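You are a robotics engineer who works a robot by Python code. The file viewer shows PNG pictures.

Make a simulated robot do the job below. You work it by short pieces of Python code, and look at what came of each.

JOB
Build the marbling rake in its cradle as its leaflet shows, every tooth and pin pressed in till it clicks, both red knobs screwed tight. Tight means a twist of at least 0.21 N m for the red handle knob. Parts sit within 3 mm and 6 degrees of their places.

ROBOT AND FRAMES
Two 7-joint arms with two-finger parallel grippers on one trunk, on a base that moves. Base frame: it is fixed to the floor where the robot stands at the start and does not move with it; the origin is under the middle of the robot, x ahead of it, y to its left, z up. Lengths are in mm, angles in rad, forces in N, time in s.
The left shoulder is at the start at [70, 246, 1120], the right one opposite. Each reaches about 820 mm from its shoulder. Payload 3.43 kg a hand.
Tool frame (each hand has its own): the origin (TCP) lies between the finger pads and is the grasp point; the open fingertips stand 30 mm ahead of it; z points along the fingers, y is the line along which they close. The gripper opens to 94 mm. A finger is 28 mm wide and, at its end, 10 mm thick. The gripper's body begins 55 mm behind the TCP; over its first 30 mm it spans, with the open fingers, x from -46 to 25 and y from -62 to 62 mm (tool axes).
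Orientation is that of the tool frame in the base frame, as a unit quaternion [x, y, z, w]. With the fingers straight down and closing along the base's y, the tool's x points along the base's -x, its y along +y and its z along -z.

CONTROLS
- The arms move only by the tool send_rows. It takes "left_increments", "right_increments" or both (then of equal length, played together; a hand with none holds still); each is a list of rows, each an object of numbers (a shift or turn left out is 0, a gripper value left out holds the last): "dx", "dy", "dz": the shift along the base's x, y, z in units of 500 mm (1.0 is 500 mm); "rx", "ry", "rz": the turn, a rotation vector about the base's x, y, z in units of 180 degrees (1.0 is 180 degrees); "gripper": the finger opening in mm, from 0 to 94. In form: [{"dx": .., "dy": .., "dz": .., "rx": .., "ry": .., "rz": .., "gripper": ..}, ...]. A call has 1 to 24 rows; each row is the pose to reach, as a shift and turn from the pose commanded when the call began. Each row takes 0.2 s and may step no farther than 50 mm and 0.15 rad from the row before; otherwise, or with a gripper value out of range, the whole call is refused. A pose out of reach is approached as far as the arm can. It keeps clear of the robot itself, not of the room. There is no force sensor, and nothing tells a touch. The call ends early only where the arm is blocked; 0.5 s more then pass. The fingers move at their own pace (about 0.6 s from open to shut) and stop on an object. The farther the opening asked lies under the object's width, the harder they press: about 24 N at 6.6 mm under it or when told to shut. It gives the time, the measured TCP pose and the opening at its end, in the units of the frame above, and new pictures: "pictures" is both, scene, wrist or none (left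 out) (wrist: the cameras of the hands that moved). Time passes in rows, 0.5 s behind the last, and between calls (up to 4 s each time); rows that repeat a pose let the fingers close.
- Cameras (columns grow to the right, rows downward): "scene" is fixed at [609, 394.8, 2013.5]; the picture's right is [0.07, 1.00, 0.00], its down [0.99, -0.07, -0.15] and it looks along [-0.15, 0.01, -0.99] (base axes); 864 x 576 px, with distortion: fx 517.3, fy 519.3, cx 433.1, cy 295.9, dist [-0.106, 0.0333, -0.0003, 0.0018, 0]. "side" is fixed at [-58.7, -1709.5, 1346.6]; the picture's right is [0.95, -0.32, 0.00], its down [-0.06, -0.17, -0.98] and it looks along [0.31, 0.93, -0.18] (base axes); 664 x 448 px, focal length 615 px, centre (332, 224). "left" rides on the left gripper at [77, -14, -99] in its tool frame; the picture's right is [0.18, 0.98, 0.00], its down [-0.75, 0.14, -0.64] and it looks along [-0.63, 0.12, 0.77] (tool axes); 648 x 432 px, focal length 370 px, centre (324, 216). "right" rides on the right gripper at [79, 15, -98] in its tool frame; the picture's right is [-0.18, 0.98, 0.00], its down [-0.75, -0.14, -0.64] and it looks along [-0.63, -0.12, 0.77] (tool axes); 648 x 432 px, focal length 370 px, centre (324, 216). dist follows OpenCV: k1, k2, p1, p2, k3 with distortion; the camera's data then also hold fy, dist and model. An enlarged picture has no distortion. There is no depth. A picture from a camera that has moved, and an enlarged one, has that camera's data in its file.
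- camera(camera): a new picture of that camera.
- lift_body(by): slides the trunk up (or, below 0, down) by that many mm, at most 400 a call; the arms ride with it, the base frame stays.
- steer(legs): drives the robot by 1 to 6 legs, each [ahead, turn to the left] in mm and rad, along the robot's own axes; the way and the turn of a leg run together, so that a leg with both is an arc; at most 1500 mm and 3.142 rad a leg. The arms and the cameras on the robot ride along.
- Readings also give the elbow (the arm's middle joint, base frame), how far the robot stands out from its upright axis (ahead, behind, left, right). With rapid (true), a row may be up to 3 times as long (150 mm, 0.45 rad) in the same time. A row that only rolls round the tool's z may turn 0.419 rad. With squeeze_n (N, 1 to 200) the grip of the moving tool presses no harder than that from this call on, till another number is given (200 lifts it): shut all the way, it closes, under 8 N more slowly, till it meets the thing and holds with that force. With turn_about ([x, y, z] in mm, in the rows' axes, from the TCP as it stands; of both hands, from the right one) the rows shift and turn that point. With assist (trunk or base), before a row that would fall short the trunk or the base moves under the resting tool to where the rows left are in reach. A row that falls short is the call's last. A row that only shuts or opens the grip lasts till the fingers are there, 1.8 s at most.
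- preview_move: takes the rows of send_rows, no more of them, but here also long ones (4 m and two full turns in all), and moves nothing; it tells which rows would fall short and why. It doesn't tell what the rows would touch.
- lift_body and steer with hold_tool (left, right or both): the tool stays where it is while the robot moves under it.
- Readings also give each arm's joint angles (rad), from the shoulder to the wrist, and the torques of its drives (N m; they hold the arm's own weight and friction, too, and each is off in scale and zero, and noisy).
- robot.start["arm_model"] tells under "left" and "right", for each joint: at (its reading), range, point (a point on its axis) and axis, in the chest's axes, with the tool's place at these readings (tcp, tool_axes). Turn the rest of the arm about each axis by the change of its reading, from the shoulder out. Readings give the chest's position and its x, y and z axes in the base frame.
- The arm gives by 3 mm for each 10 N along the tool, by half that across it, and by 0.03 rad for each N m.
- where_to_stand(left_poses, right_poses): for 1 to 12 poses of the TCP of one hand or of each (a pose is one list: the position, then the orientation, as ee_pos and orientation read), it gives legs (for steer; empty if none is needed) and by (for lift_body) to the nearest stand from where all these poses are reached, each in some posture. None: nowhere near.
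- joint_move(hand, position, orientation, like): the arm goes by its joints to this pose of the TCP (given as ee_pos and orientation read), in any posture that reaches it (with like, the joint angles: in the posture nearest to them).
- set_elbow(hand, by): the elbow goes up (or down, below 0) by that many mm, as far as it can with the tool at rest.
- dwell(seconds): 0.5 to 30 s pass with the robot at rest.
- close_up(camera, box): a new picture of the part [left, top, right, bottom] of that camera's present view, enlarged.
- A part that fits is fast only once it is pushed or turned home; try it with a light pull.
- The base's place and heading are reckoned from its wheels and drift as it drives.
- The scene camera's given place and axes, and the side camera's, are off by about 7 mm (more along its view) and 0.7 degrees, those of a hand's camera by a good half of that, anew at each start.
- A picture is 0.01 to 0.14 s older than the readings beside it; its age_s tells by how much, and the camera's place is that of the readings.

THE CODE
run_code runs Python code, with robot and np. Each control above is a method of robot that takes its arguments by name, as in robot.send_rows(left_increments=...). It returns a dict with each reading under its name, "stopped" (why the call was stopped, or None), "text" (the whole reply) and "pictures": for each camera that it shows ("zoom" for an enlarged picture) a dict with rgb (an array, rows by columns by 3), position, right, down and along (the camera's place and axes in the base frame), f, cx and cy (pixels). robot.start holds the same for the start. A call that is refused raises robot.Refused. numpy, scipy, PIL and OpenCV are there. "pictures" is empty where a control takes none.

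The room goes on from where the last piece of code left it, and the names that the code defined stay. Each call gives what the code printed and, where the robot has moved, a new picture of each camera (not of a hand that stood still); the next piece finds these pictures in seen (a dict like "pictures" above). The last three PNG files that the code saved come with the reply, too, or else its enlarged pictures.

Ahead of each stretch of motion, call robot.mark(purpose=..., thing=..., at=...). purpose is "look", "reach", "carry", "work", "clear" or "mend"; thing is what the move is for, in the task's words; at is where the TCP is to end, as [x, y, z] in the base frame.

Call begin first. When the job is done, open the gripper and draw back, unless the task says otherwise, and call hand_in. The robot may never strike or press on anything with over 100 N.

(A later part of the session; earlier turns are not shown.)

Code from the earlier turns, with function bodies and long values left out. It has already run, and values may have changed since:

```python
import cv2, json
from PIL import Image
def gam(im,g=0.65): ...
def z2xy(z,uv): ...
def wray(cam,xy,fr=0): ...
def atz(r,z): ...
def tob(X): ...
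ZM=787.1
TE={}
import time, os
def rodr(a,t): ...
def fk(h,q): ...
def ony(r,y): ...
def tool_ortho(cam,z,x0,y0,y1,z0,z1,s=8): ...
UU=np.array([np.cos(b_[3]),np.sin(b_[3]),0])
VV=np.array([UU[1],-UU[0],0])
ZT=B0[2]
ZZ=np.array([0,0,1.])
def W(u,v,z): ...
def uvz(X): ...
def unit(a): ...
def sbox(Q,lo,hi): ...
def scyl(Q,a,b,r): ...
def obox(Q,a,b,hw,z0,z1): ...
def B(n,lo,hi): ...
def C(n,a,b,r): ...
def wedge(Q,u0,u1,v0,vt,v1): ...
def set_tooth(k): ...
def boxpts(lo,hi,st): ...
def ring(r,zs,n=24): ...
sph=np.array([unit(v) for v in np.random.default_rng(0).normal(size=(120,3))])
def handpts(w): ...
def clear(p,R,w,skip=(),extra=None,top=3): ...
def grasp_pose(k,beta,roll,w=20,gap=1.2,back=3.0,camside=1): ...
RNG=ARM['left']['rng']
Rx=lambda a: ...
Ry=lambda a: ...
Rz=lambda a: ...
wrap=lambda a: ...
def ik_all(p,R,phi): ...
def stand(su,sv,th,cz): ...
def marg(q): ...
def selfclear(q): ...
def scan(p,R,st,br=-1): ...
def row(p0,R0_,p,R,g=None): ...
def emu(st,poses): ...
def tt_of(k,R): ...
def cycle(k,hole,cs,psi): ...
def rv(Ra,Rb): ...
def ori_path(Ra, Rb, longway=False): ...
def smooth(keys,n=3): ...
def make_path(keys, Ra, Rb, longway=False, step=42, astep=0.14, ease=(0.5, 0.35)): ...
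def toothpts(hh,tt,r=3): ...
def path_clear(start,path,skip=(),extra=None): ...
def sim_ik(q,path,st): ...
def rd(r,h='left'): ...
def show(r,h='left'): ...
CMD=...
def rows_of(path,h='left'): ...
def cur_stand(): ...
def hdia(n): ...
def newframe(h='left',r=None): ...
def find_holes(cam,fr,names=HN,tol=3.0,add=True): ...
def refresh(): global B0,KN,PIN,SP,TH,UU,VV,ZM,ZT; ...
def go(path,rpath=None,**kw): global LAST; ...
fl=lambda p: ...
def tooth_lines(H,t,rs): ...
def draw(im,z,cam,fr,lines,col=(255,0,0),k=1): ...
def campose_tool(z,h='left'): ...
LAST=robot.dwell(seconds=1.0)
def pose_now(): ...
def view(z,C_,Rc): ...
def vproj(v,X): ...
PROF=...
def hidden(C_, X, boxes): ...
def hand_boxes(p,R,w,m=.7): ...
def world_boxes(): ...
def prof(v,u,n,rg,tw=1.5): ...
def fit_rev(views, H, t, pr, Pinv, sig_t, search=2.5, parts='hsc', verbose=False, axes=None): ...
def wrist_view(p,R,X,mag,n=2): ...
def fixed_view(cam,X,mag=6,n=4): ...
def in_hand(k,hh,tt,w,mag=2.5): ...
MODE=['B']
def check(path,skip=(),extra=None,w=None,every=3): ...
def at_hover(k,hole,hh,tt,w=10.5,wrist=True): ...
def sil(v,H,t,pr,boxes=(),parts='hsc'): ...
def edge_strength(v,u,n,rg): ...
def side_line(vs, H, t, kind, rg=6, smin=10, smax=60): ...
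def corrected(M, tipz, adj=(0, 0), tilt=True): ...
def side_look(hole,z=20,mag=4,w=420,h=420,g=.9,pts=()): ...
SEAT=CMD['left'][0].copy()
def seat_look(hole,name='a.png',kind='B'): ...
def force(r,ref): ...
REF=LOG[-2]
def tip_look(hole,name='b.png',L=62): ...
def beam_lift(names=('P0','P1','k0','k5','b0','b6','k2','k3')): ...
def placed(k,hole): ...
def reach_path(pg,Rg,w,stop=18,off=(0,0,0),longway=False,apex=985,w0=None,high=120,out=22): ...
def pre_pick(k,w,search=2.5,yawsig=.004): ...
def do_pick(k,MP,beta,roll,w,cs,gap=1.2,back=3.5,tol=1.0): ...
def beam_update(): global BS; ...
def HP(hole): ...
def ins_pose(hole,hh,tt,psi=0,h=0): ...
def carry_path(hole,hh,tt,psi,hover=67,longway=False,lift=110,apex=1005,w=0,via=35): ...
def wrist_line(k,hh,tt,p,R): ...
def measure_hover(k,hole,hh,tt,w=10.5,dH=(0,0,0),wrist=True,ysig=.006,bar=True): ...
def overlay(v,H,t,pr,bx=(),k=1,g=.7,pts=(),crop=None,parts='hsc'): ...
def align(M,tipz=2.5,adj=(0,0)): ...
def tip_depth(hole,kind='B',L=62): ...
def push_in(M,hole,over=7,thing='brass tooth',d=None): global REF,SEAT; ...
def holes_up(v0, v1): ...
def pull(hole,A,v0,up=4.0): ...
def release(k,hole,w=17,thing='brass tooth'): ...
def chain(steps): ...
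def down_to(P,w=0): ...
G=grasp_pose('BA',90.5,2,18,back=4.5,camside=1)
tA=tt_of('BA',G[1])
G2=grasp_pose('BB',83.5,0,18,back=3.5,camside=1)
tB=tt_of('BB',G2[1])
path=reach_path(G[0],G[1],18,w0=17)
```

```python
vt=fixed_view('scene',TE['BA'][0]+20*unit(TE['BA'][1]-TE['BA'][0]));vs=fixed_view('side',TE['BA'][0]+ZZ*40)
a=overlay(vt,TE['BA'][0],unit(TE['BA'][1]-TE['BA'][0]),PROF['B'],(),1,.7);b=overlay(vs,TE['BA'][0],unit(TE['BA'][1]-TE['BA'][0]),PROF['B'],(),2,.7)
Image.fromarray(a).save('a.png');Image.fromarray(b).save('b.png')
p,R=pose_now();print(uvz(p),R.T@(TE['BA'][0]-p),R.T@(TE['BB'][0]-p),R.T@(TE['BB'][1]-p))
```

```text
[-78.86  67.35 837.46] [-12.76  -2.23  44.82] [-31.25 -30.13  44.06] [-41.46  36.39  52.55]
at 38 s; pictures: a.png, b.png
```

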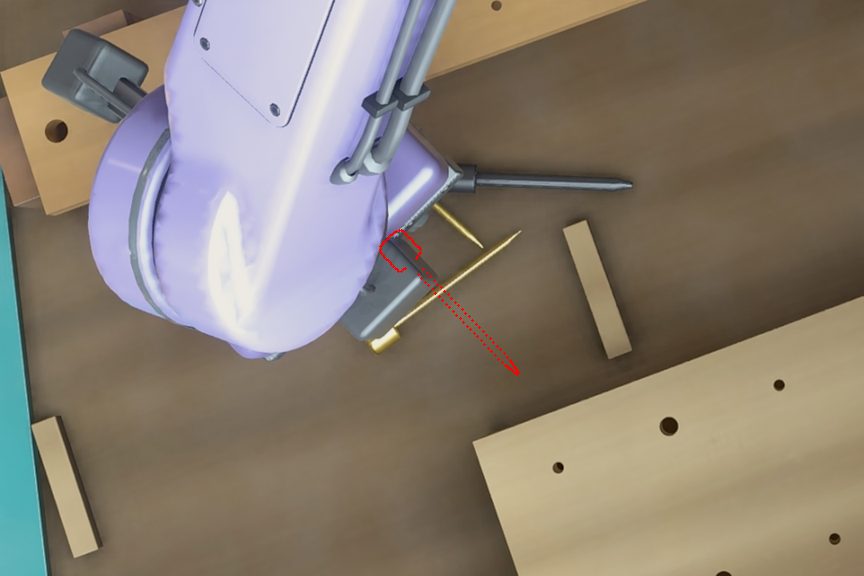

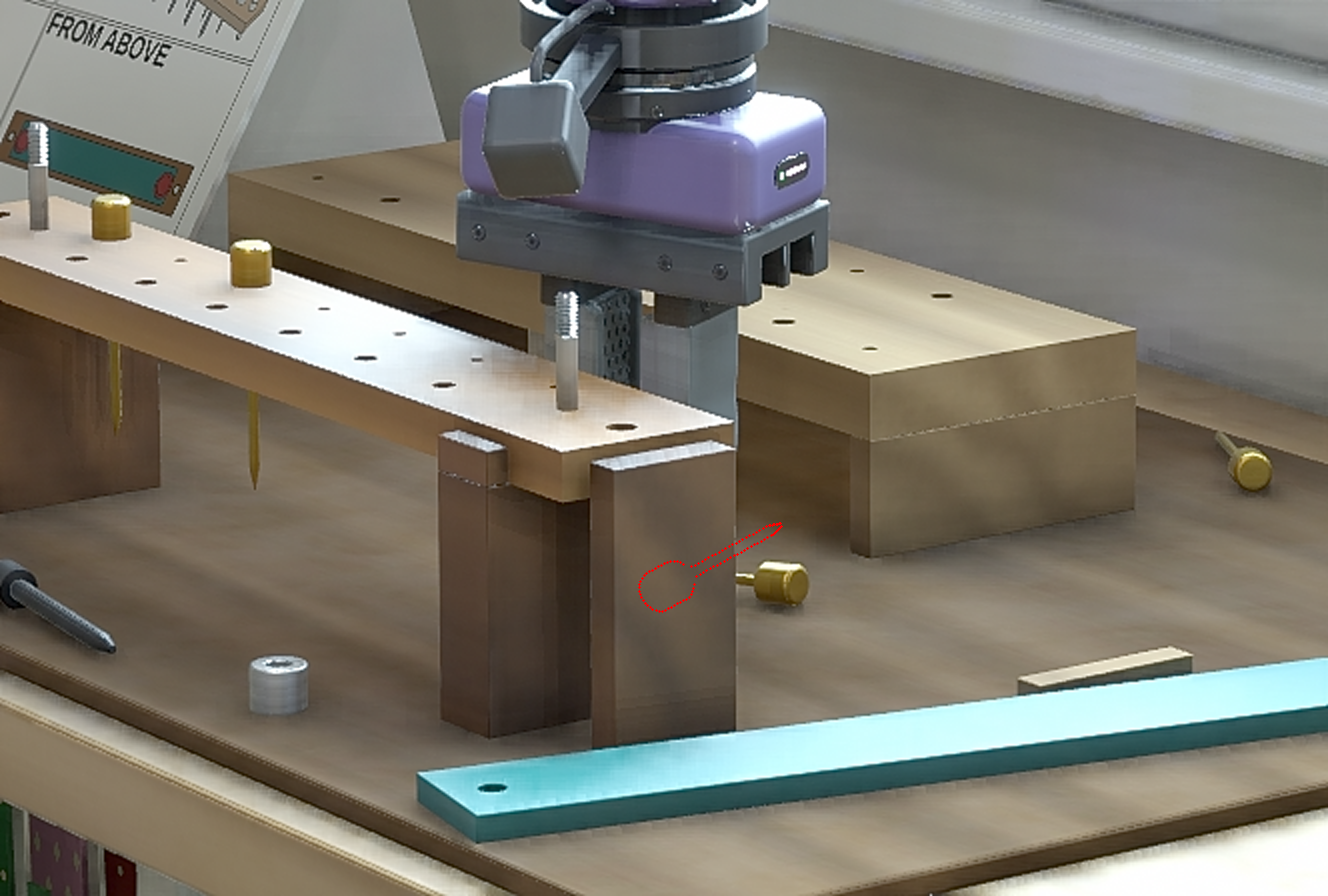

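```python
import glob
fs=sorted(glob.glob('*scene*.png'),key=os.path.getmtime);print(len(fs),fs[-8:])
ims=[cv2.resize(gam(np.array(Image.open(f).convert('RGB'))[340:410,335:425],.7),None,fx=3,fy=3,interpolation=cv2.INTER_CUBIC) for f in fs[-12:]]
Image.fromarray(np.vstack([np.hstack(ims[i:i+4]) for i in(0,4,8)])).save('a.png')
```

```text
0 []
Traceback (most recent call last):
  File "code50", line 5, in <module>
    Image.fromarray(np.vstack([np.hstack(ims[i:i+4]) for i in(0,4,8)])).save('a.png')
                               ~~~~~~~~~^^^^^^^^^^^^
ValueError: need at least one array to concatenate
at 38 s; pictures: none, as the robot has not moved
```

```python
tipA=atz(wray('scene',z2xy(vt['z'],(483,247))),ZM+.93);pA=atz(wray('scene',z2xy(vt['z'],(438,206))),ZM+2.9);tA_=unit(tipA-pA)
TE['BA']=[tipA-68*tA_,tipA];set_tooth('BA');print(uvz(TE['BA'][0]),uvz(tipA))
def make_path(keys,Ra,Rb,longway=False,step=42,astep=.14,ease=(.5,.2)):
    of,an,tw=ori_path(Ra,Rb,longway);K=smooth([list(k[0])+list(k[1:]) for k in keys])
    D=[K[0]]
    for a,b in zip(K[:-1],K[1:]):
        n=int(max(np.linalg.norm(b[:3]-a[:3])/2,abs(b[3]-a[3])*an/.01,abs((b[4]-a[4])*tw)/.01,1))+1
        D+=[a+(b-a)*j/n for j in range(1,n+1)]
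    D=np.array(D);dd=np.diff(D,axis=0);c=np.maximum(np.linalg.norm(dd[:,:3],axis=1)/step,np.hypot(dd[:,3]*an,dd[:,4]*tw)/astep)+1e-9
    S=np.concatenate([[0],np.cumsum(c)]);n=1
    while True:
        w=np.ones(n)
        if n>=4: w[0]=ease[0];w[-1]=ease[1];w[-2]=.45;w[-3]=.75
        elif n>1: w[-1]=.4
        if w.sum()>=S[-1]: break
        n+=1
    s=np.cumsum(w)/w.sum()*S[-1];E=np.array([np.interp(s,S,D[:,j]) for j in range(6)]).T
    return [(e[:3],of(e[3],e[4]),e[5]) for e in E]
G=grasp_pose('BB',83.5,0,19,back=3.5,camside=1);p0,Ra=CMD['left'];ps=G[0]-G[1][:,2]*18
path=make_path([(p0,0,0,18),((p0+ps)/2+ZZ*22,.5,.5,19),(ps,1,1,19)],Ra,G[1]);path+=[path[-1]]
check(path,skip=())
robot.mark(purpose='reach',thing='brass tooth',at=fl(G[0]))
go(path);MP=pre_pick('BB',18.6)
vt=fixed_view('scene',TE['BA'][0]+30*tA_);Image.fromarray(overlay(vt,TE['BA'][0],tA_,PROF['B'],(),1,.7)).save('b.png')
```

```text
[-74.15  30.85 793.55] [-42.45  90.75 788.  ]
14 rows; clear: BA:15 BB:16 BB:17 BB:20 BB:22 BB:23 BB:22 BB:20 BB:16 BB:13 BB:11 BB:10 BB:10 BB:10
  sim err 0.0 min margin [1.15 0.66 1.92 0.91 0.89 1.72 0.98] end [ 1.66  0.27  0.64  0.94  1.95  1.15 -0.91] [  52.63 -119.46 1204.94]
   every row is in reach
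t 41.0 stop None | uvz [-101.79  113.32  837.5 ] read-cmd [-0.09  1.98  0.82] [ 3. -1. -3.] w 18.4 
  q [1.712, 0.22, 0.527, 0.953, 2.096, 1.11, -0.941] tau [23.02, -0.98, 2.93, -3.66, 0.02, 0.02, 0.08] elbow [  43. -123. 1215.] chest [0.0, -0.5, 1197.6]
pose-cmd [-0.05  1.92  0.82] [ 2.9  1.6 -2.5] tooth shift [ 0.25  2.47 -0.  ] yaw mrad 17.5 (72, 0.78)
at 41 s; pictures: scene, left, side, a.png, b.png
```

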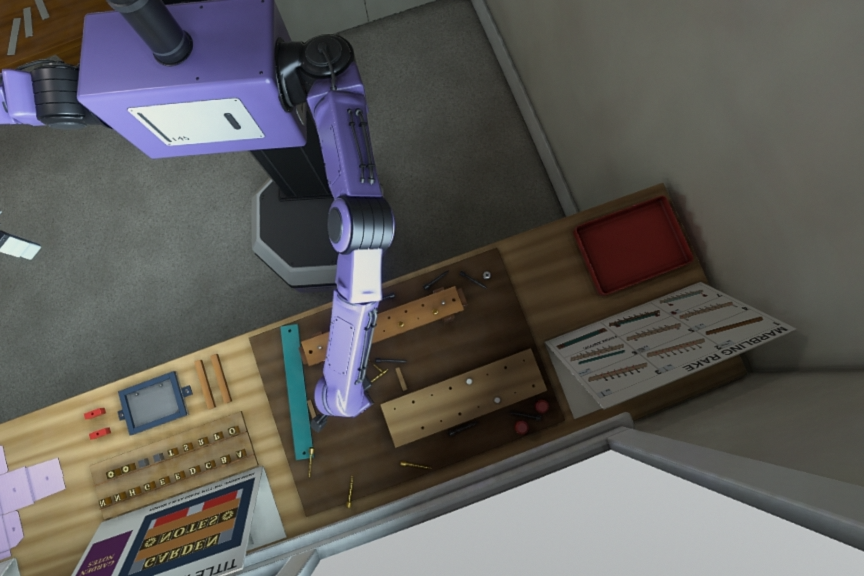

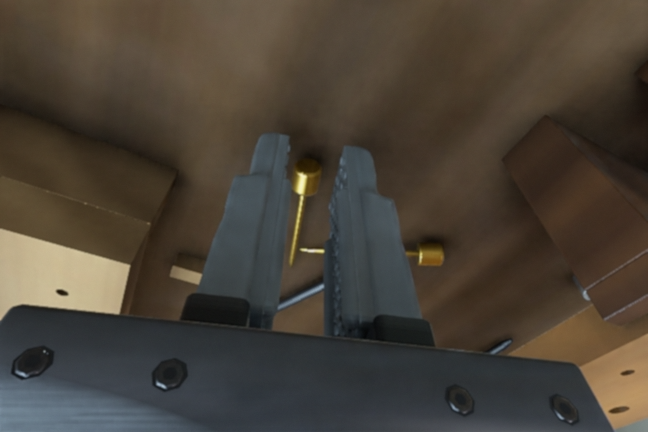

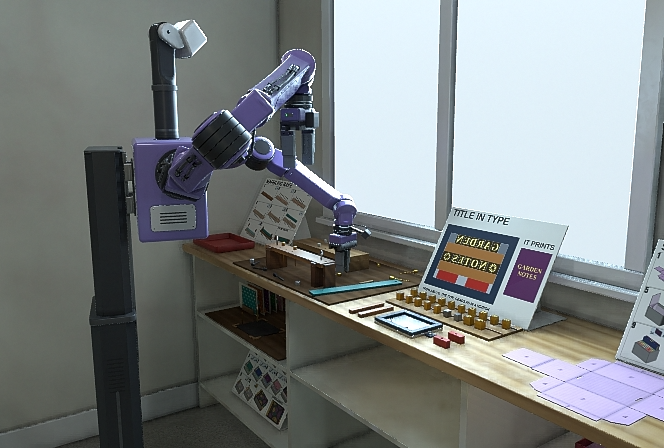

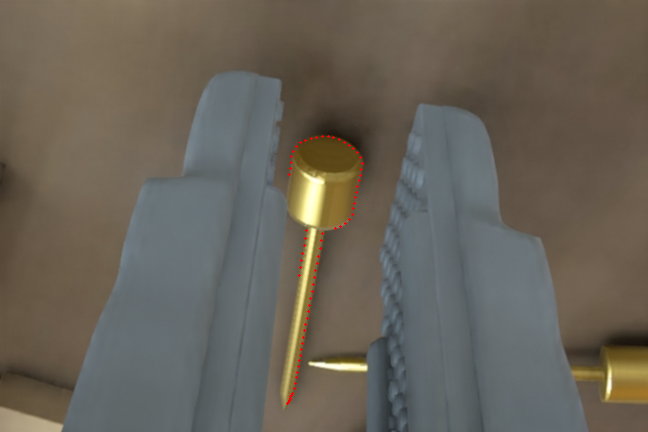

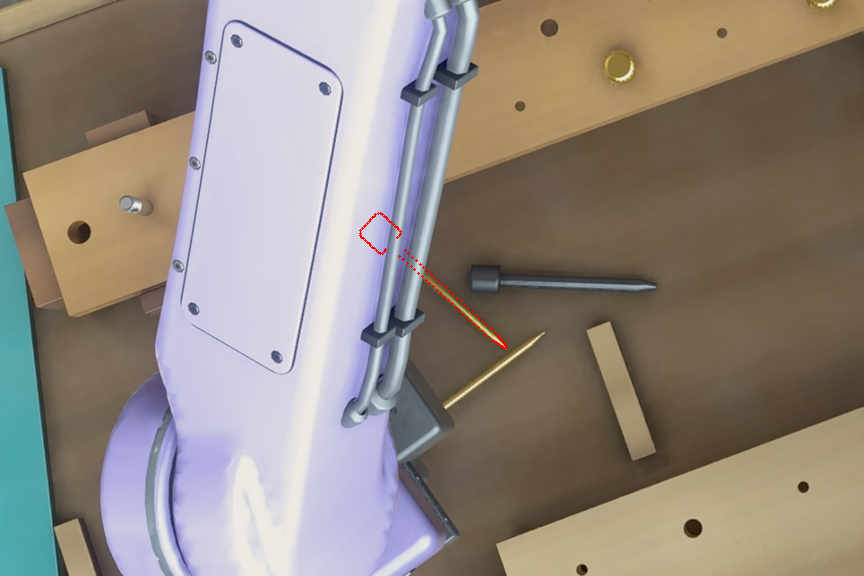

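```python
TE['BB']=[MP[2],MP[2]+68*rodr(ZZ,.012)@MP[3]]
MP=pre_pick('BB',18.6,search=1.5,yawsig=.05);im0=np.array(Image.open('a.png'))
HH,TT=do_pick('BB',MP,83.5,0,19,1)
p,R=pose_now();v=wrist_view(p,R,p+R@(HH+10*TT),2.5);Image.fromarray(np.hstack([im0[:,150:500],overlay(v,p+R@HH,R@TT,PROF['B'],())[:,150:500]])).save('a.png')
TT=unit(TT+[0,0,-.025])
path=carry_path('b5',HH,TT,0);check(path,skip=('BB',),extra=toothpts(HH,TT,1.5),w=11)
```

```text
pose-cmd [-0.05  1.92  0.82] [ 2.9  1.6 -2.5] tooth shift [ 0.1   0.06 -0.  ] yaw mrad -8.9 (72, 0.69)
t 42.1 stop None | uvz [-101.42  112.8   818.6 ] read-cmd [-1.02  0.97  0.73] [-2.  2.  2.] w 18.4 
  q [1.655, 0.215, 0.538, 0.901, 2.101, 1.096, -0.932] tau [23.22, -1.26, 3.13, -3.55, 0.02, 0.04, 0.04] elbow [  39. -121. 1196.] chest [-0.1, -0.5, 1197.6]
head in tool [-11.24  -0.73  25.5 ] wanted [-11.99   0.    25.58] (53, 0.61)
t 42.7 stop None | uvz [-101.58  112.96  818.5 ] read-cmd [-0.82  0.87  0.63] [-2.  2.  2.] w 10.6 
  q [1.653, 0.213, 0.538, 0.897, 2.101, 1.098, -0.932] tau [23.45, -1.15, 2.63, -3.44, -0.01, -0.02, 0.06] elbow [  39. -121. 1196.] chest [-0.1, -0.5, 1197.6]
20 rows; clear: mat:9 rest1:37 rack:48 beam:54 beam:52 beam:52 beam:51 BC:51 BC:47 BC:44 BC:41 BC:38 BC:36 BC:34 BC:33 BC:34 beam:29 beam:13 beam:5 beam:5
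  sim err 0.0 min margin [0.42 0.61 2.01 0.09 0.79 0.74 0.91] end [ 2.1   0.68 -0.04  2.32 -1.02  2.11  2.05] [ 191.89 -158.08 1286.79]
   every row is in reach
at 43 s; pictures: scene, left, side, a.png
```

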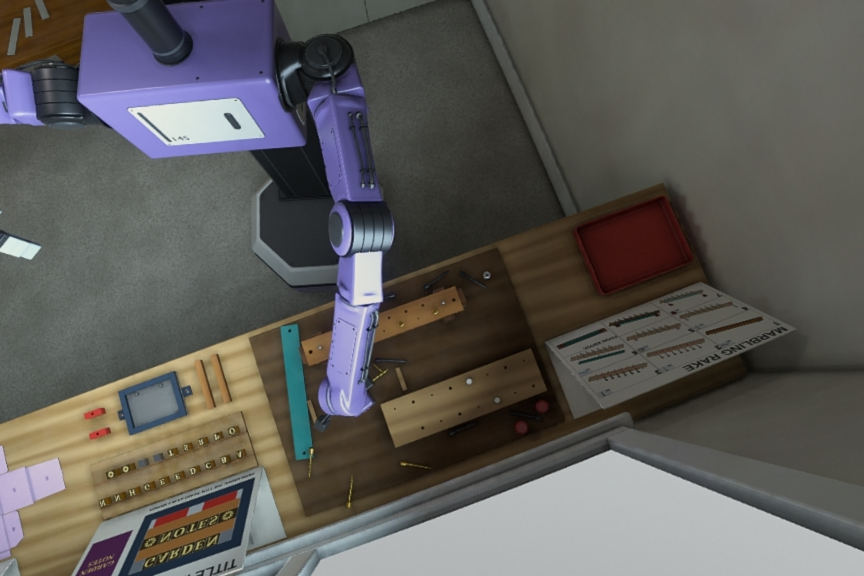

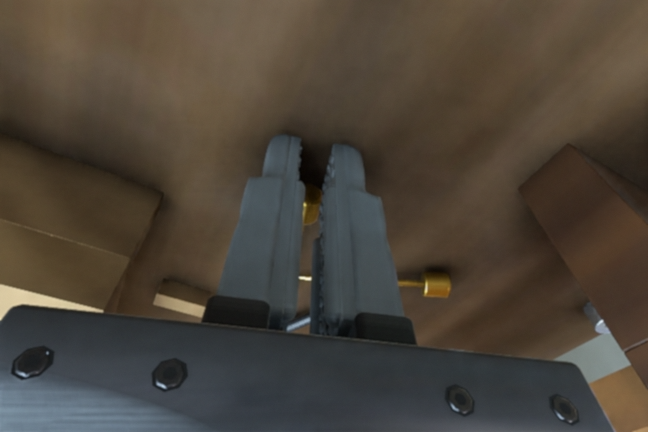

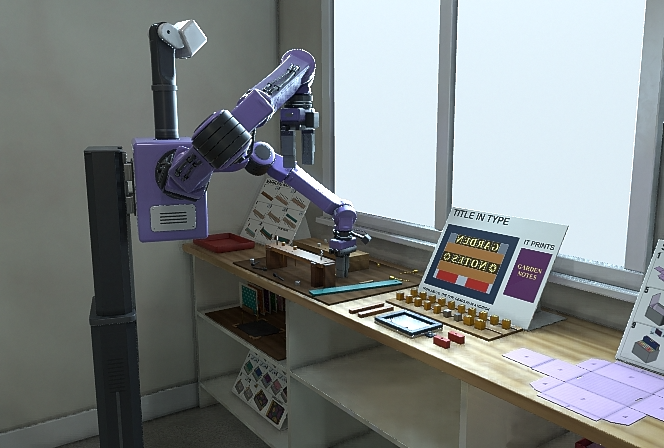

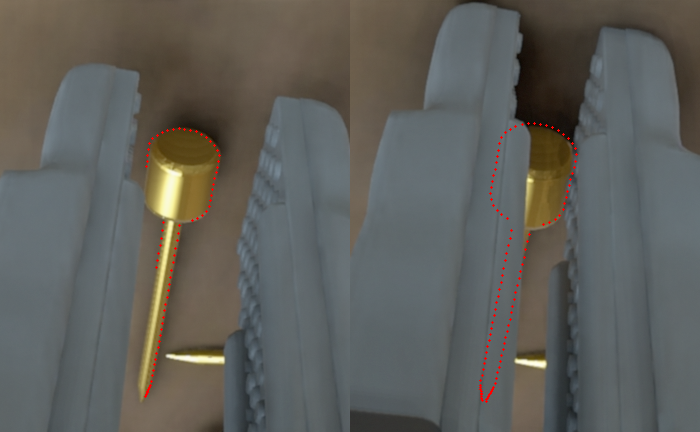

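```python
robot.mark(purpose='carry',thing='brass tooth',at=fl(ins_pose('b5',HH,TT,0,0)[0]))
go(path);M=measure_hover('BB','b5',HH,TT,wrist=False,ysig=.015)
vt=fixed_view('scene',TE['BA'][0]+30*tA_);MODE[0]='B';vt['hl']=0
Hn,tn,q=fit_rev([(vt,[])],TE['BA'][0],tA_,PROF['B'],np.diag([1/2,1/2,1/.01]),np.array([.05,.001]),search=3);print(uvz(Hn),uvz(Hn+68*tn),q)
Image.fromarray(overlay(vt,Hn,tn,PROF['B'],(),2,.7,(),(Hn+30*tn,700,500))).save('b.png')
```

```text
t 47.4 stop None | uvz [ 81.15 -12.51 959.3 ] read-cmd [0.16 1.35 1.9 ] [-2. -1.  5.] w 10.6 
  q [2.112, 0.75, -0.028, 2.323, -1.049, 2.082, 2.009] tau [12.07, -5.34, 2.55, 0.55, -0.35, 0.29, 0.08] elbow [ 211. -165. 1280.] chest [-0.5, -0.7, 1199.6]
bar shift [-0.61 -0.13  0.28] n 12 res 0.24
readings: tip-hole [ 1.75 -0.64  6.36] pose-cmd [-0.29  1.15  1.37] [-0.8 -0.   3.2]
side line 0.26 -0.006 1.02 | head-hole [ 1.37 -0.91 73.59] tip-hole [1.66 0.09 5.6 ] tilt mrad [ 4. 15.] vs readings [-0.43 -0.29 -0.77] (131, 0.78)
[-75.07  31.5  793.55] [-42.46  90.91 787.99] (110, 0.7)
at 47 s; pictures: scene, left, side, a.png, b.png
```

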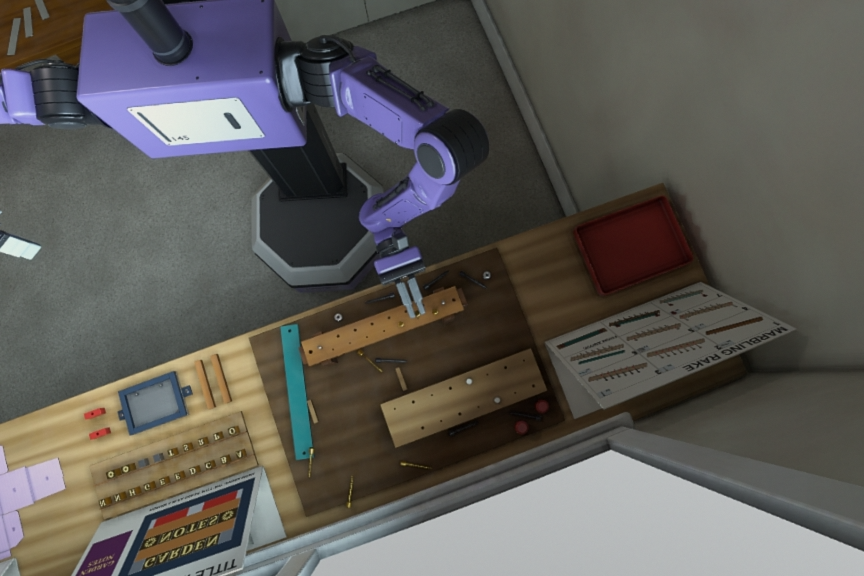

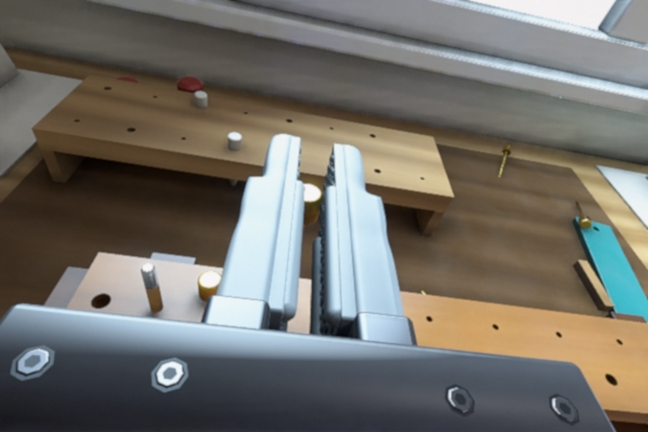

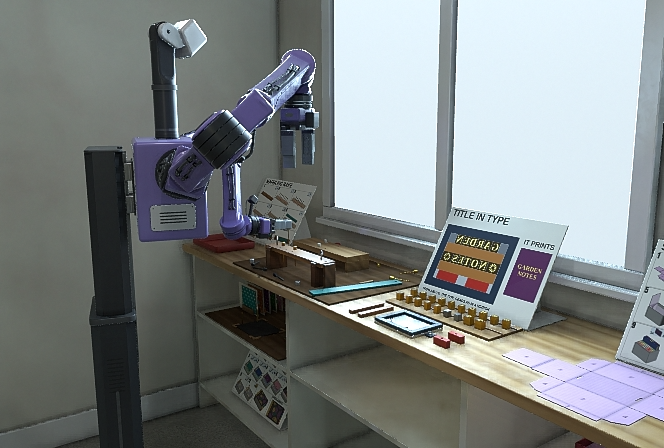

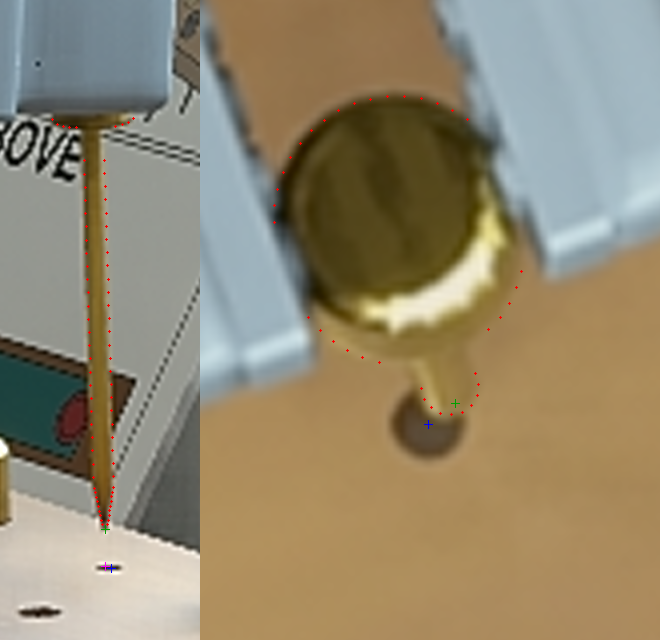

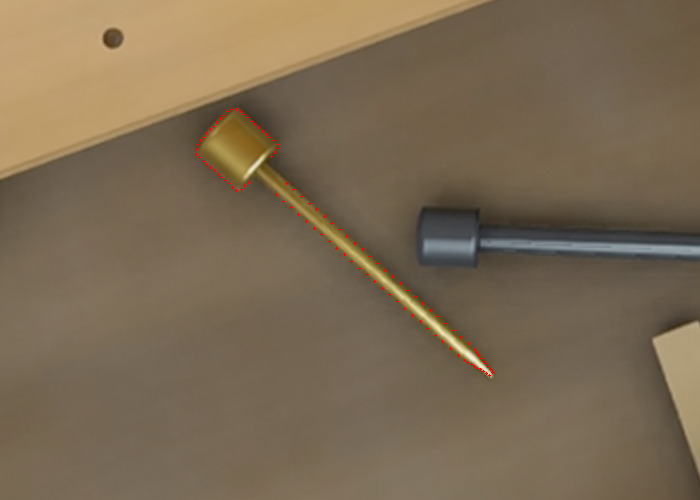

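```python
TE['BA']=[Hn,Hn+68*tn];set_tooth('BA')
HH,TT=align(M,2.5,(-0.35,0.1));M=measure_hover('BB','b5',HH,TT,wrist=False,bar=False,ysig=.004)
```

```text
shift [-1.38  1.14 -2.7 ]
t 48.4 stop None | uvz [ 79.43 -11.98 956.1 ] read-cmd [-0.33  0.85  1.41] [3. 3. 1.] w 10.6 
  q [2.11, 0.75, -0.019, 2.323, -1.021, 2.056, 2.011] tau [12.04, -5.61, 2.55, 0.58, -0.38, 0.45, 0.03] elbow [ 211. -163. 1280.] chest [-0.4, -0.7, 1199.6]
readings: tip-hole [ 0.42 -0.61  2.45] pose-cmd [-0.68  1.06  1.38] [3.4 4.  2.1]
side line 0.44 0.006 1.03 | head-hole [-0.18 -0.87 69.73] tip-hole [ 0.48 -1.62  1.74] tilt mrad [ 10. -11.] vs readings [-0.25 -0.43 -0.71] (124, 0.82)
at 48 s; pictures: scene, left, side, a.png
```

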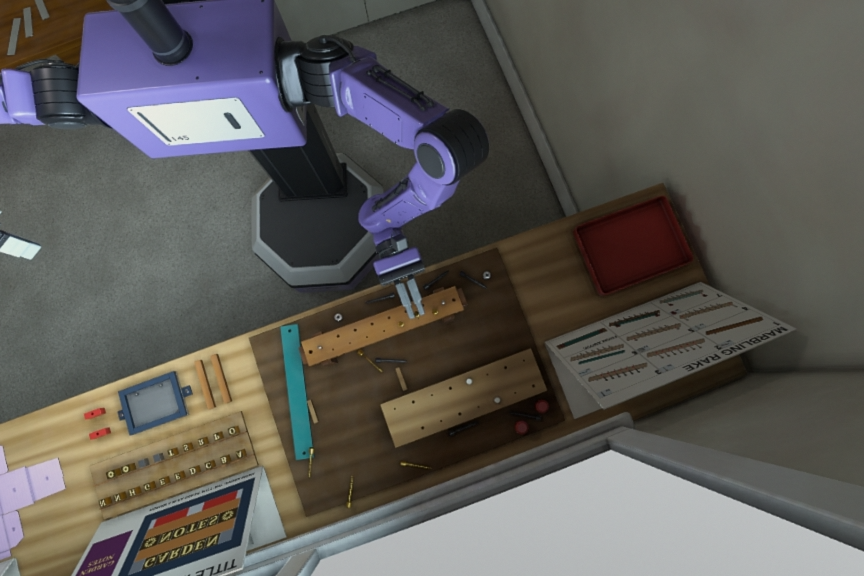

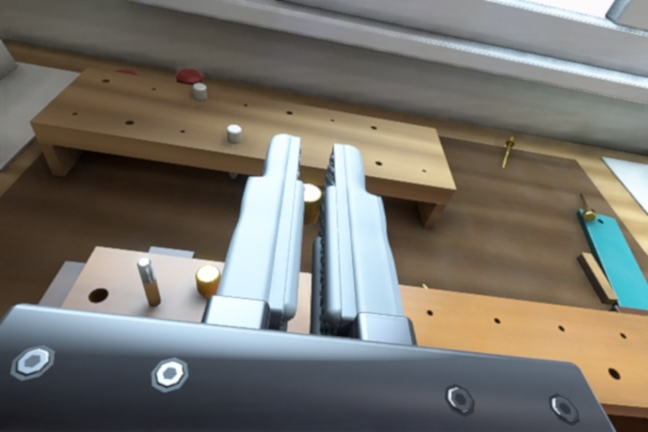

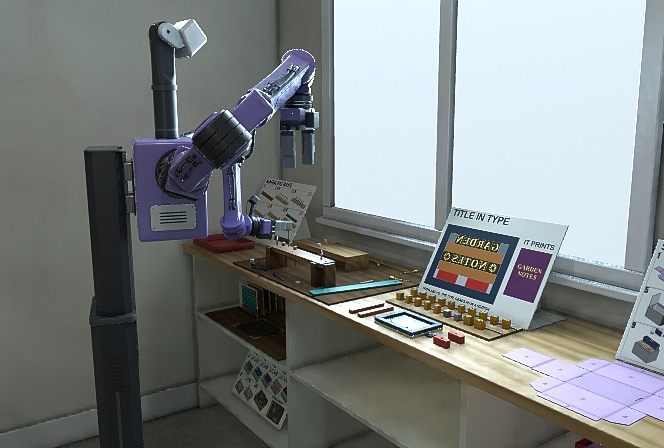

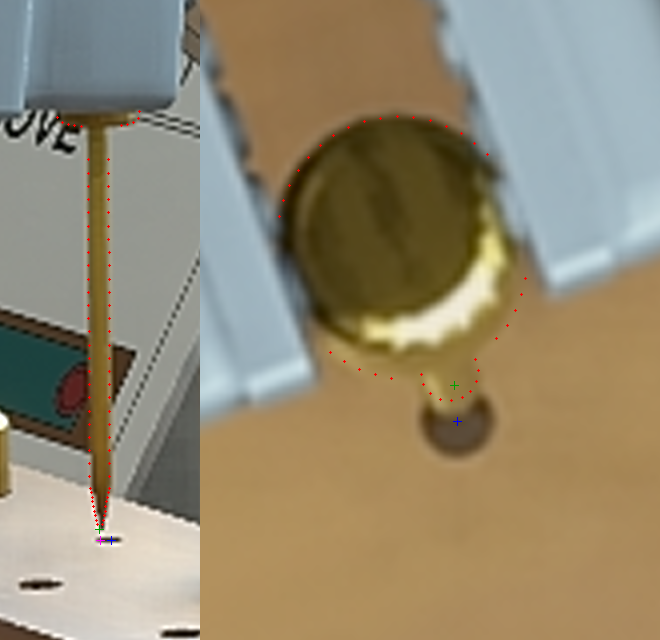

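```python
def start_in(M,d,depth=4):
    c0,Rc=CMD['left'];tz=(M['H']+68*M['t'])[2]-ZT;dd=d[0]*UU+d[1]*VV
    go([(c0+dd,Rc,0),(c0+dd-ZZ*tz*.6,Rc,0),(c0+dd-ZZ*(tz+depth),Rc,0)])
start_in(M,(-0.25,1.1));M=measure_hover('BB','b5',M['hh'],M['tt'],wrist=False,bar=False,ysig=.004)
```

```text
t 49.5 stop None | uvz [ 80.68 -10.56 949.  ] read-cmd [-0.46  2.37  0.05] [3. 5. 4.] w 10.6 
  q [2.077, 0.749, -0.005, 2.302, -1.03, 2.063, 2.012] tau [12.16, -5.64, 2.46, 0.53, -0.48, 0.43, 0.04] elbow [ 211. -165. 1274.] chest [-0.3, -0.7, 1199.6]
readings: tip-hole [ 1.18 -0.08 -5.12] pose-cmd [-0.46  1.99  0.27] [4.6 4.7 2.3]
side line 0.07 -0.012 1.05 | head-hole [-0.43  0.84 63.12] tip-hole [ 0.35 -0.42 -4.87] tilt mrad [ 11. -19.] vs readings [-0.85  0.13  0.25] (99, 0.77)
at 49 s; pictures: scene, left, side, a.png
```

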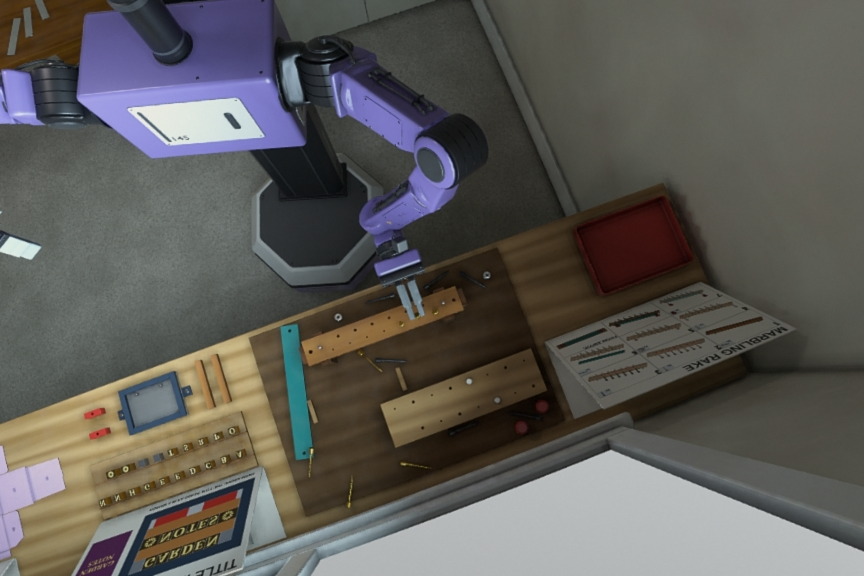

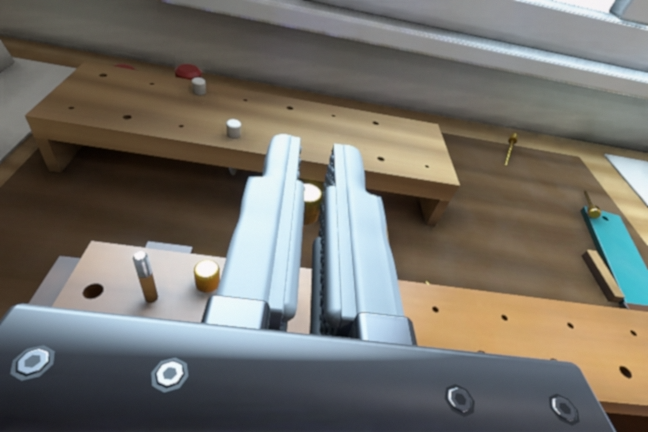

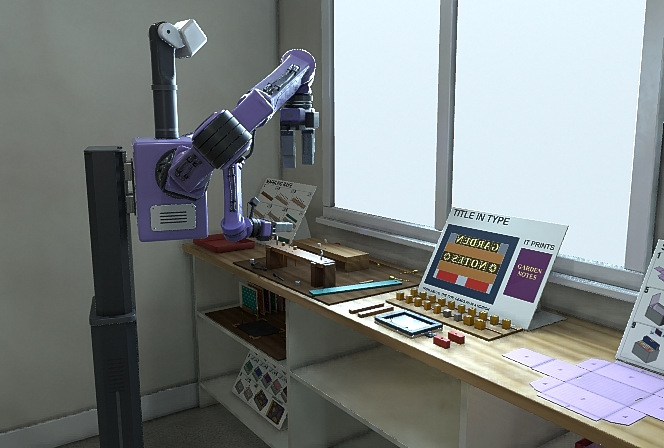

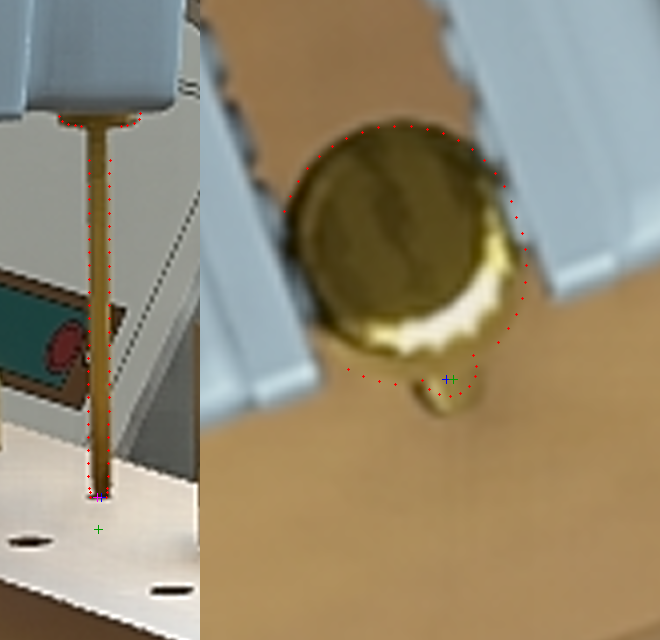

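```python
def push_in(M,hole,over=7,thing='brass tooth',d=None):
    global REF,SEAT,HH
    REF=LAST;HH=M['hh'];c0,Rc=CMD['left'];h=M['H'][2]-6-ZT;tip=M['H']+68*M['t']
    dt=M['Hc']-tip;dt[2]=0;dh=M['Hc']-M['H'];dh[2]=0;dt*=.6;dh*=.8
    if d is not None: dt=d[0]*UU+d[1]*VV
    SEAT=c0+dh-ZZ*h;robot.mark(purpose='work',thing=thing,at=fl(SEAT))
    pre=[(c0+dt-ZZ*1,Rc,0),(c0+dt-ZZ*4,Rc,0),(c0+dt-ZZ*10,Rc,0)] if tip[2]>ZT-2 else [(c0+dh*.3-ZZ*6,Rc,0)]
    go(pre+[(c0+(dt+dh)/2-ZZ*20,Rc,0),(c0+dh-ZZ*36,Rc,0),(c0+dh-ZZ*(h-9),Rc,0),(SEAT,Rc,0),(SEAT-ZZ*over*.6,Rc,0),(SEAT-ZZ*over,Rc,0),(SEAT-ZZ*over,Rc,0)])
    p,R=pose_now();print('F',force(LAST,REF),'head underside by readings',uvz(p+R@M['hh'])-uvz(M['Hc'])-[0,0,6])
    return tip_depth(hole)
def pull(hole,A,v0,up=1.5):
    Rc=CMD['left'][1];go([(SEAT-ZZ*2,Rc,0),(SEAT+ZZ*up,Rc,0),(SEAT+ZZ*up,Rc,0)])
    Bm,v1=tip_depth(hole);print('F',force(LAST,REF),'bar rose',{k:float(x) for k,x in holes_up(v0,v1).items()});Image.fromarray(np.hstack([A,Bm])).save('a.png')
A,v0=push_in(M,'b5');pull('b5',A,v0)
```

```text
t 51.3 stop None | uvz [ 79.33  -9.19 888.3 ] read-cmd [1.98 1.33 3.47] [  7. -10.   2.] w 10.7 
  q [1.782, 0.703, 0.124, 2.112, -1.1, 2.168, 2.011] tau [6.37, -3.37, 0.75, 1.97, 0.28, -1.08, 0.06] elbow [ 191. -141. 1218.] chest [-1.1, -1.4, 1199.4]
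F [ 1.6 -0.9 15. ] head underside by readings [-0.63  1.44 -2.83]
t 52.2 stop None | uvz [ 79.07 -10.42 892.2 ] read-cmd [ 0.88  0.73 -1.13] [4. 8. 5.] w 10.6 
  q [1.813, 0.714, 0.11, 2.138, -1.084, 2.14, 2.016] tau [14.76, -2.22, 2.42, 0.98, -0.6, 0.52, 0.06] elbow [ 192. -146. 1221.] chest [0.1, -1.0, 1198.9]
F [-0.6  1.8 -3.2] bar rose {'b2': 1.14, 'b3': 1.94, 'k0': 0.89, 'k1': 1.42, 'k2': 1.72, 'k3': 2.21, 'P0': 0.01}
at 52 s; pictures: scene, left, side, a.png
```

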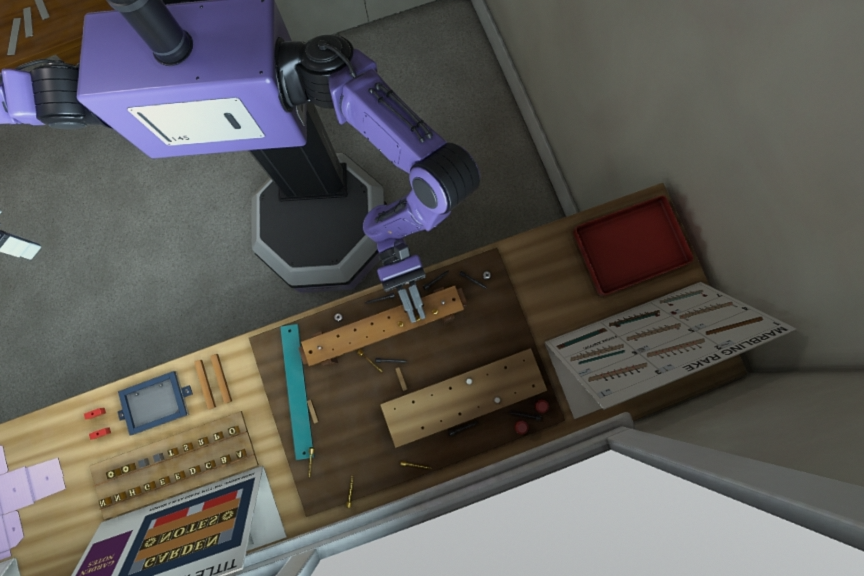

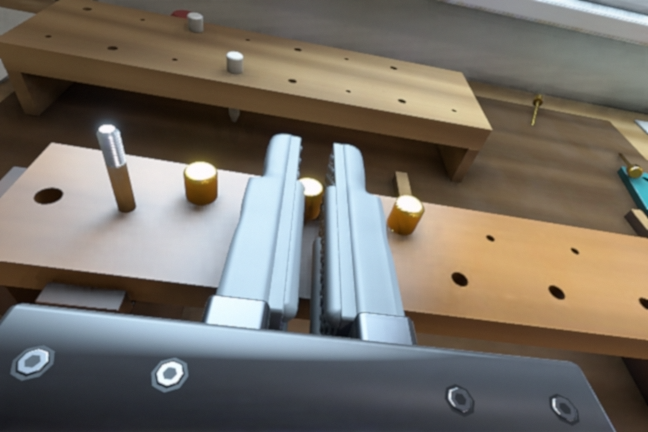

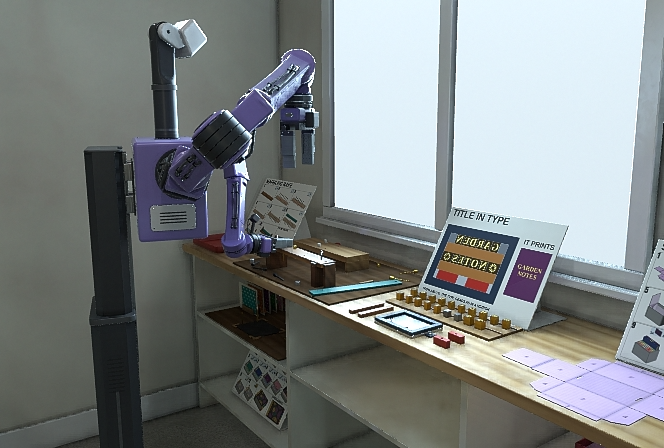

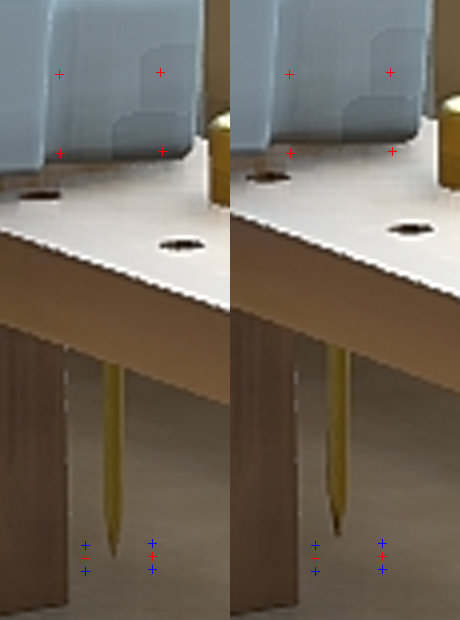

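```python
release('BB','b5')
res=[]
for be in(85,88,91,94,97,100):
  for ro in(0,3,6):
    for front in(30,32,34,35,36,38):
      for cs in(1,-1):
        p,R,hh=grasp_pose('BA',be,ro,9,gap=.6,back=6-front,camside=cs)
        f,b=handpts(9);H=TE['BA'][0];t=unit(TE['BA'][1]-H);dh=scyl(p+f@R.T,H-6*t,H+6*t,6).min();f3,b=handpts(2);dh=scyl(p+f3@R.T,H-6*t,H+6*t,6).min()
        c=clear(p,R,9,skip=('BA','mat','table'),top=2);q=R.T@(H+front*t-p)
        res.append((min(c[0][0],dh+1.5),be,ro,front,cs,c,round(dh,1),round(30-q[2],1)))
res.sort(key=lambda r:-r[0])
for r in res[:14]: print(r)
```

```text
t 53.3 stop None | uvz [ 79.66 -10.66 890.3 ] read-cmd [0.48 1.23 0.47] [1. 2. 1.] w 16.6 
  q [1.801, 0.712, 0.113, 2.131, -1.094, 2.15, 2.016] tau [13.8, -1.78, 1.75, 1.04, -0.34, 0.28, 0.05] elbow [ 194. -146. 1221.] chest [0.2, -1.1, 1199.1]
(1.5, 91, 6, 34, 1, [(1.5, 'KD'), (8.1, 'beam')], np.float64(0.0), np.float64(1.8))
(1.5, 91, 6, 34, -1, [(1.5, 'KD'), (8.1, 'beam')], np.float64(0.0), np.float64(1.8))
(1.4, 91, 3, 34, 1, [(1.4, 'KD'), (6.4, 'beam')], np.float64(0.0), np.float64(2.4))
(1.4, 91, 3, 34, -1, [(1.4, 'KD'), (6.4, 'beam')], np.float64(0.0), np.float64(2.4))
(np.float64(1.3076598632502119), 88, 6, 34, 1, [(1.5, 'KD'), (5.2, 'beam')], np.float64(-0.2), np.float64(1.8))
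(np.float64(1.3076598632502119), 88, 6, 34, -1, [(1.5, 'KD'), (5.2, 'beam')], np.float64(-0.2), np.float64(1.8))
(1.3, 94, 6, 34, 1, [(1.3, 'KD'), (10.3, 'beam')], np.float64(0.1), np.float64(1.8))
(1.3, 94, 6, 34, -1, [(1.3, 'KD'), (10.3, 'beam')], np.float64(0.1), np.float64(1.8))
(np.float64(1.202961373142756), 88, 0, 34, 1, [(1.5, 'KD'), (1.9, 'beam')], np.float64(-0.3), np.float64(3.1))
(np.float64(1.202961373142756), 88, 0, 34, -1, [(1.5, 'KD'), (1.9, 'beam')], np.float64(-0.3), np.float64(3.1))
(np.float64(1.202961373142747), 88, 3, 34, 1, [(1.5, 'KD'), (3.6, 'beam')], np.float64(-0.3), np.float64(2.4))
(np.float64(1.202961373142747), 88, 3, 34, -1, [(1.5, 'KD'), (3.6, 'beam')], np.float64(-0.3), np.float64(2.4))
(1.2, 91, 0, 34, 1, [(1.2, 'KD'), (3.4, 'beam')], np.float64(0.0), np.float64(3.1))
(1.2, 91, 0, 34, -1, [(1.2, 'KD'), (3.4, 'beam')], np.float64(0.0), np.float64(3.1))
at 53 s; pictures: scene, left, side
```

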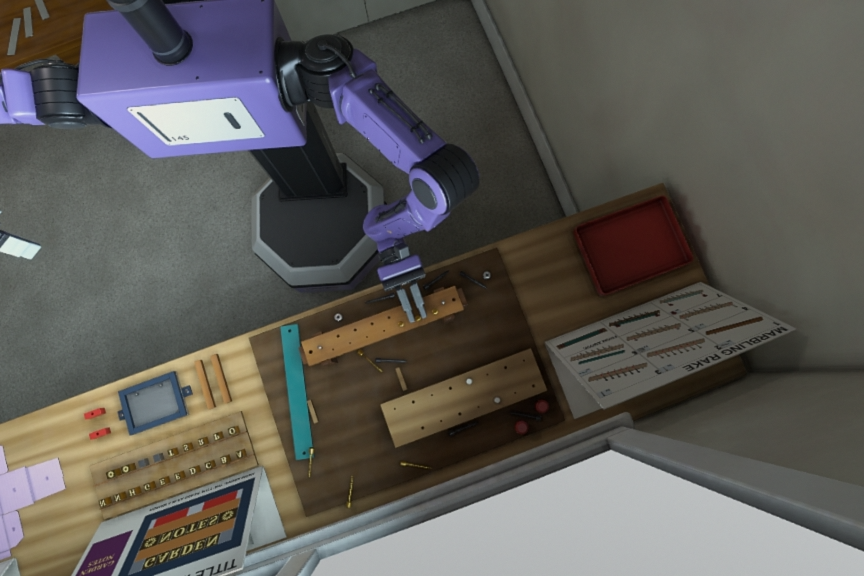

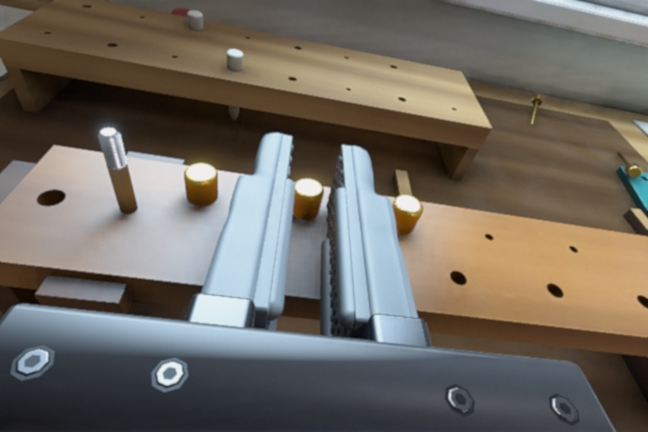

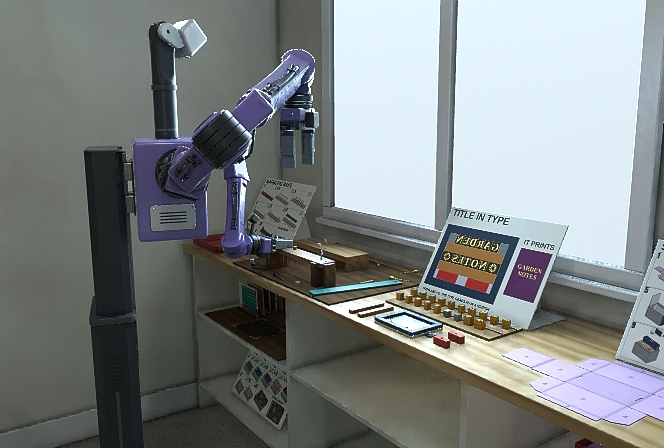

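```python
for be,ro in[(92,0),(94,0),(94,2),(96,0)]:
    for front in(32,36):
        p,R,hh=grasp_pose('BA',be,ro,16,gap=.6,back=6-front,camside=-1);print(be,ro,front,hh,clear(p,R,16,skip=('BA','mat','table'),top=3))
G=grasp_pose('BA',94,0,16,gap=.6,back=6-32,camside=-1);tA=tt_of('BA',G[1])
for lw in(False,True):
    chain([lambda:reach_path(G[0],G[1],16,stop=0),lambda:carry_path('b3',G[2],tA,0,hover=42,via=60,longway=lw)])
path=reach_path(G[0],G[1],16,w0=17,stop=20,off=(0,2,0));check(path)
print([(h,clear(*ins_pose('b3',G[2]+[-4,0,0],tA,0,h),16,skip=('BA',),top=2)) for h in(45,42,38)])
```

```text
92 0 32 [-18.09  -0.    27.84] [(2.6, 'beam'), (2.7, 'KD'), (28.9, 'leg-1')]
92 0 36 [-22.08   0.    28.31] [(-0.9, 'KD'), (3.7, 'beam'), (32.7, 'leg-1')]
94 0 32 [-18.15  -0.    28.96] [(2.5, 'KD'), (4.2, 'beam'), (32.1, 'leg-1')]
94 0 36 [-22.12   0.    29.57] [(-1.1, 'KD'), (4.9, 'beam'), (35.9, 'leg-1')]
94 2 32 [-18.11   0.    29.53] [(2.5, 'KD'), (5.8, 'beam'), (31.2, 'leg-1')]
94 2 36 [-22.08   0.    30.14] [(-1.1, 'KD'), (7.0, 'beam'), (35.1, 'leg-1')]
96 0 32 [-18.17  -0.    30.08] [(2.1, 'KD'), (5.0, 'beam'), (35.3, 'leg-1')]
96 0 36 [-22.11   0.    30.83] [(-1.2, 'KD'), (5.6, 'beam'), (39.1, 'leg-1')]
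19 err 0.0 margin [0.37 0.89 1.92 0.11 0.84 0.74 0.83] end [1.74 0.49 0.64 1.27 1.98 1.04 0.9 ] [ 117. -123. 1219.]
28 err 351.7 margin [0.38 0.11 0.   0.   0.9  1.26 0.  ] end [-0.78 -0.24  2.57  2.36  0.42 -0.1   2.68] [  47. -603.  983.]
left hand would fall short: row 20, 21, 22, 23 (row 20: joint 3, 7 at its end (1 is at the shoulder); short by 14.0 mm and 0.314 rad; another posture of the arm reaches the last pose; with assist the robot looks for a place from which the rows are in reach)
19 err 0.0 margin [0.37 0.89 1.92 0.11 0.84 0.74 0.83] end [1.74 0.49 0.64 1.27 1.98 1.04 0.9 ] [ 117. -123. 1219.]
35 err 0.0 margin [0.46 0.13 1.92 0.15 0.9  0.48 2.11] end [ 1.72 -0.21 -0.06  2.03 -0.38  2.38 -0.66] [ -62. -154. 1212.]
every row is in reach
19 rows; clear: BB:1 BB:23 BB:39 BB:44 BB:48 BC:53 BC:54 BC:56 BC:59 BC:63 beam:68 beam:65 beam:58 beam:37 beam:10 beam:8 beam:7 beam:7 beam:7
  sim err 0.0 min margin [0.36 0.9  1.93 0.11 0.83 0.74 0.83] end [1.79 0.5  0.63 1.29 1.99 1.08 0.88] [ 120.6  -124.32 1231.66]
   every row is in reach
[(45, [(5.2, 'table'), (9.0, 'mat')]), (42, [(2.2, 'table'), (7.7, 'mat')]), (38, [(-0.8, 'table'), (5.0, 'beam')])]
at 53 s; pictures: scene, side
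```

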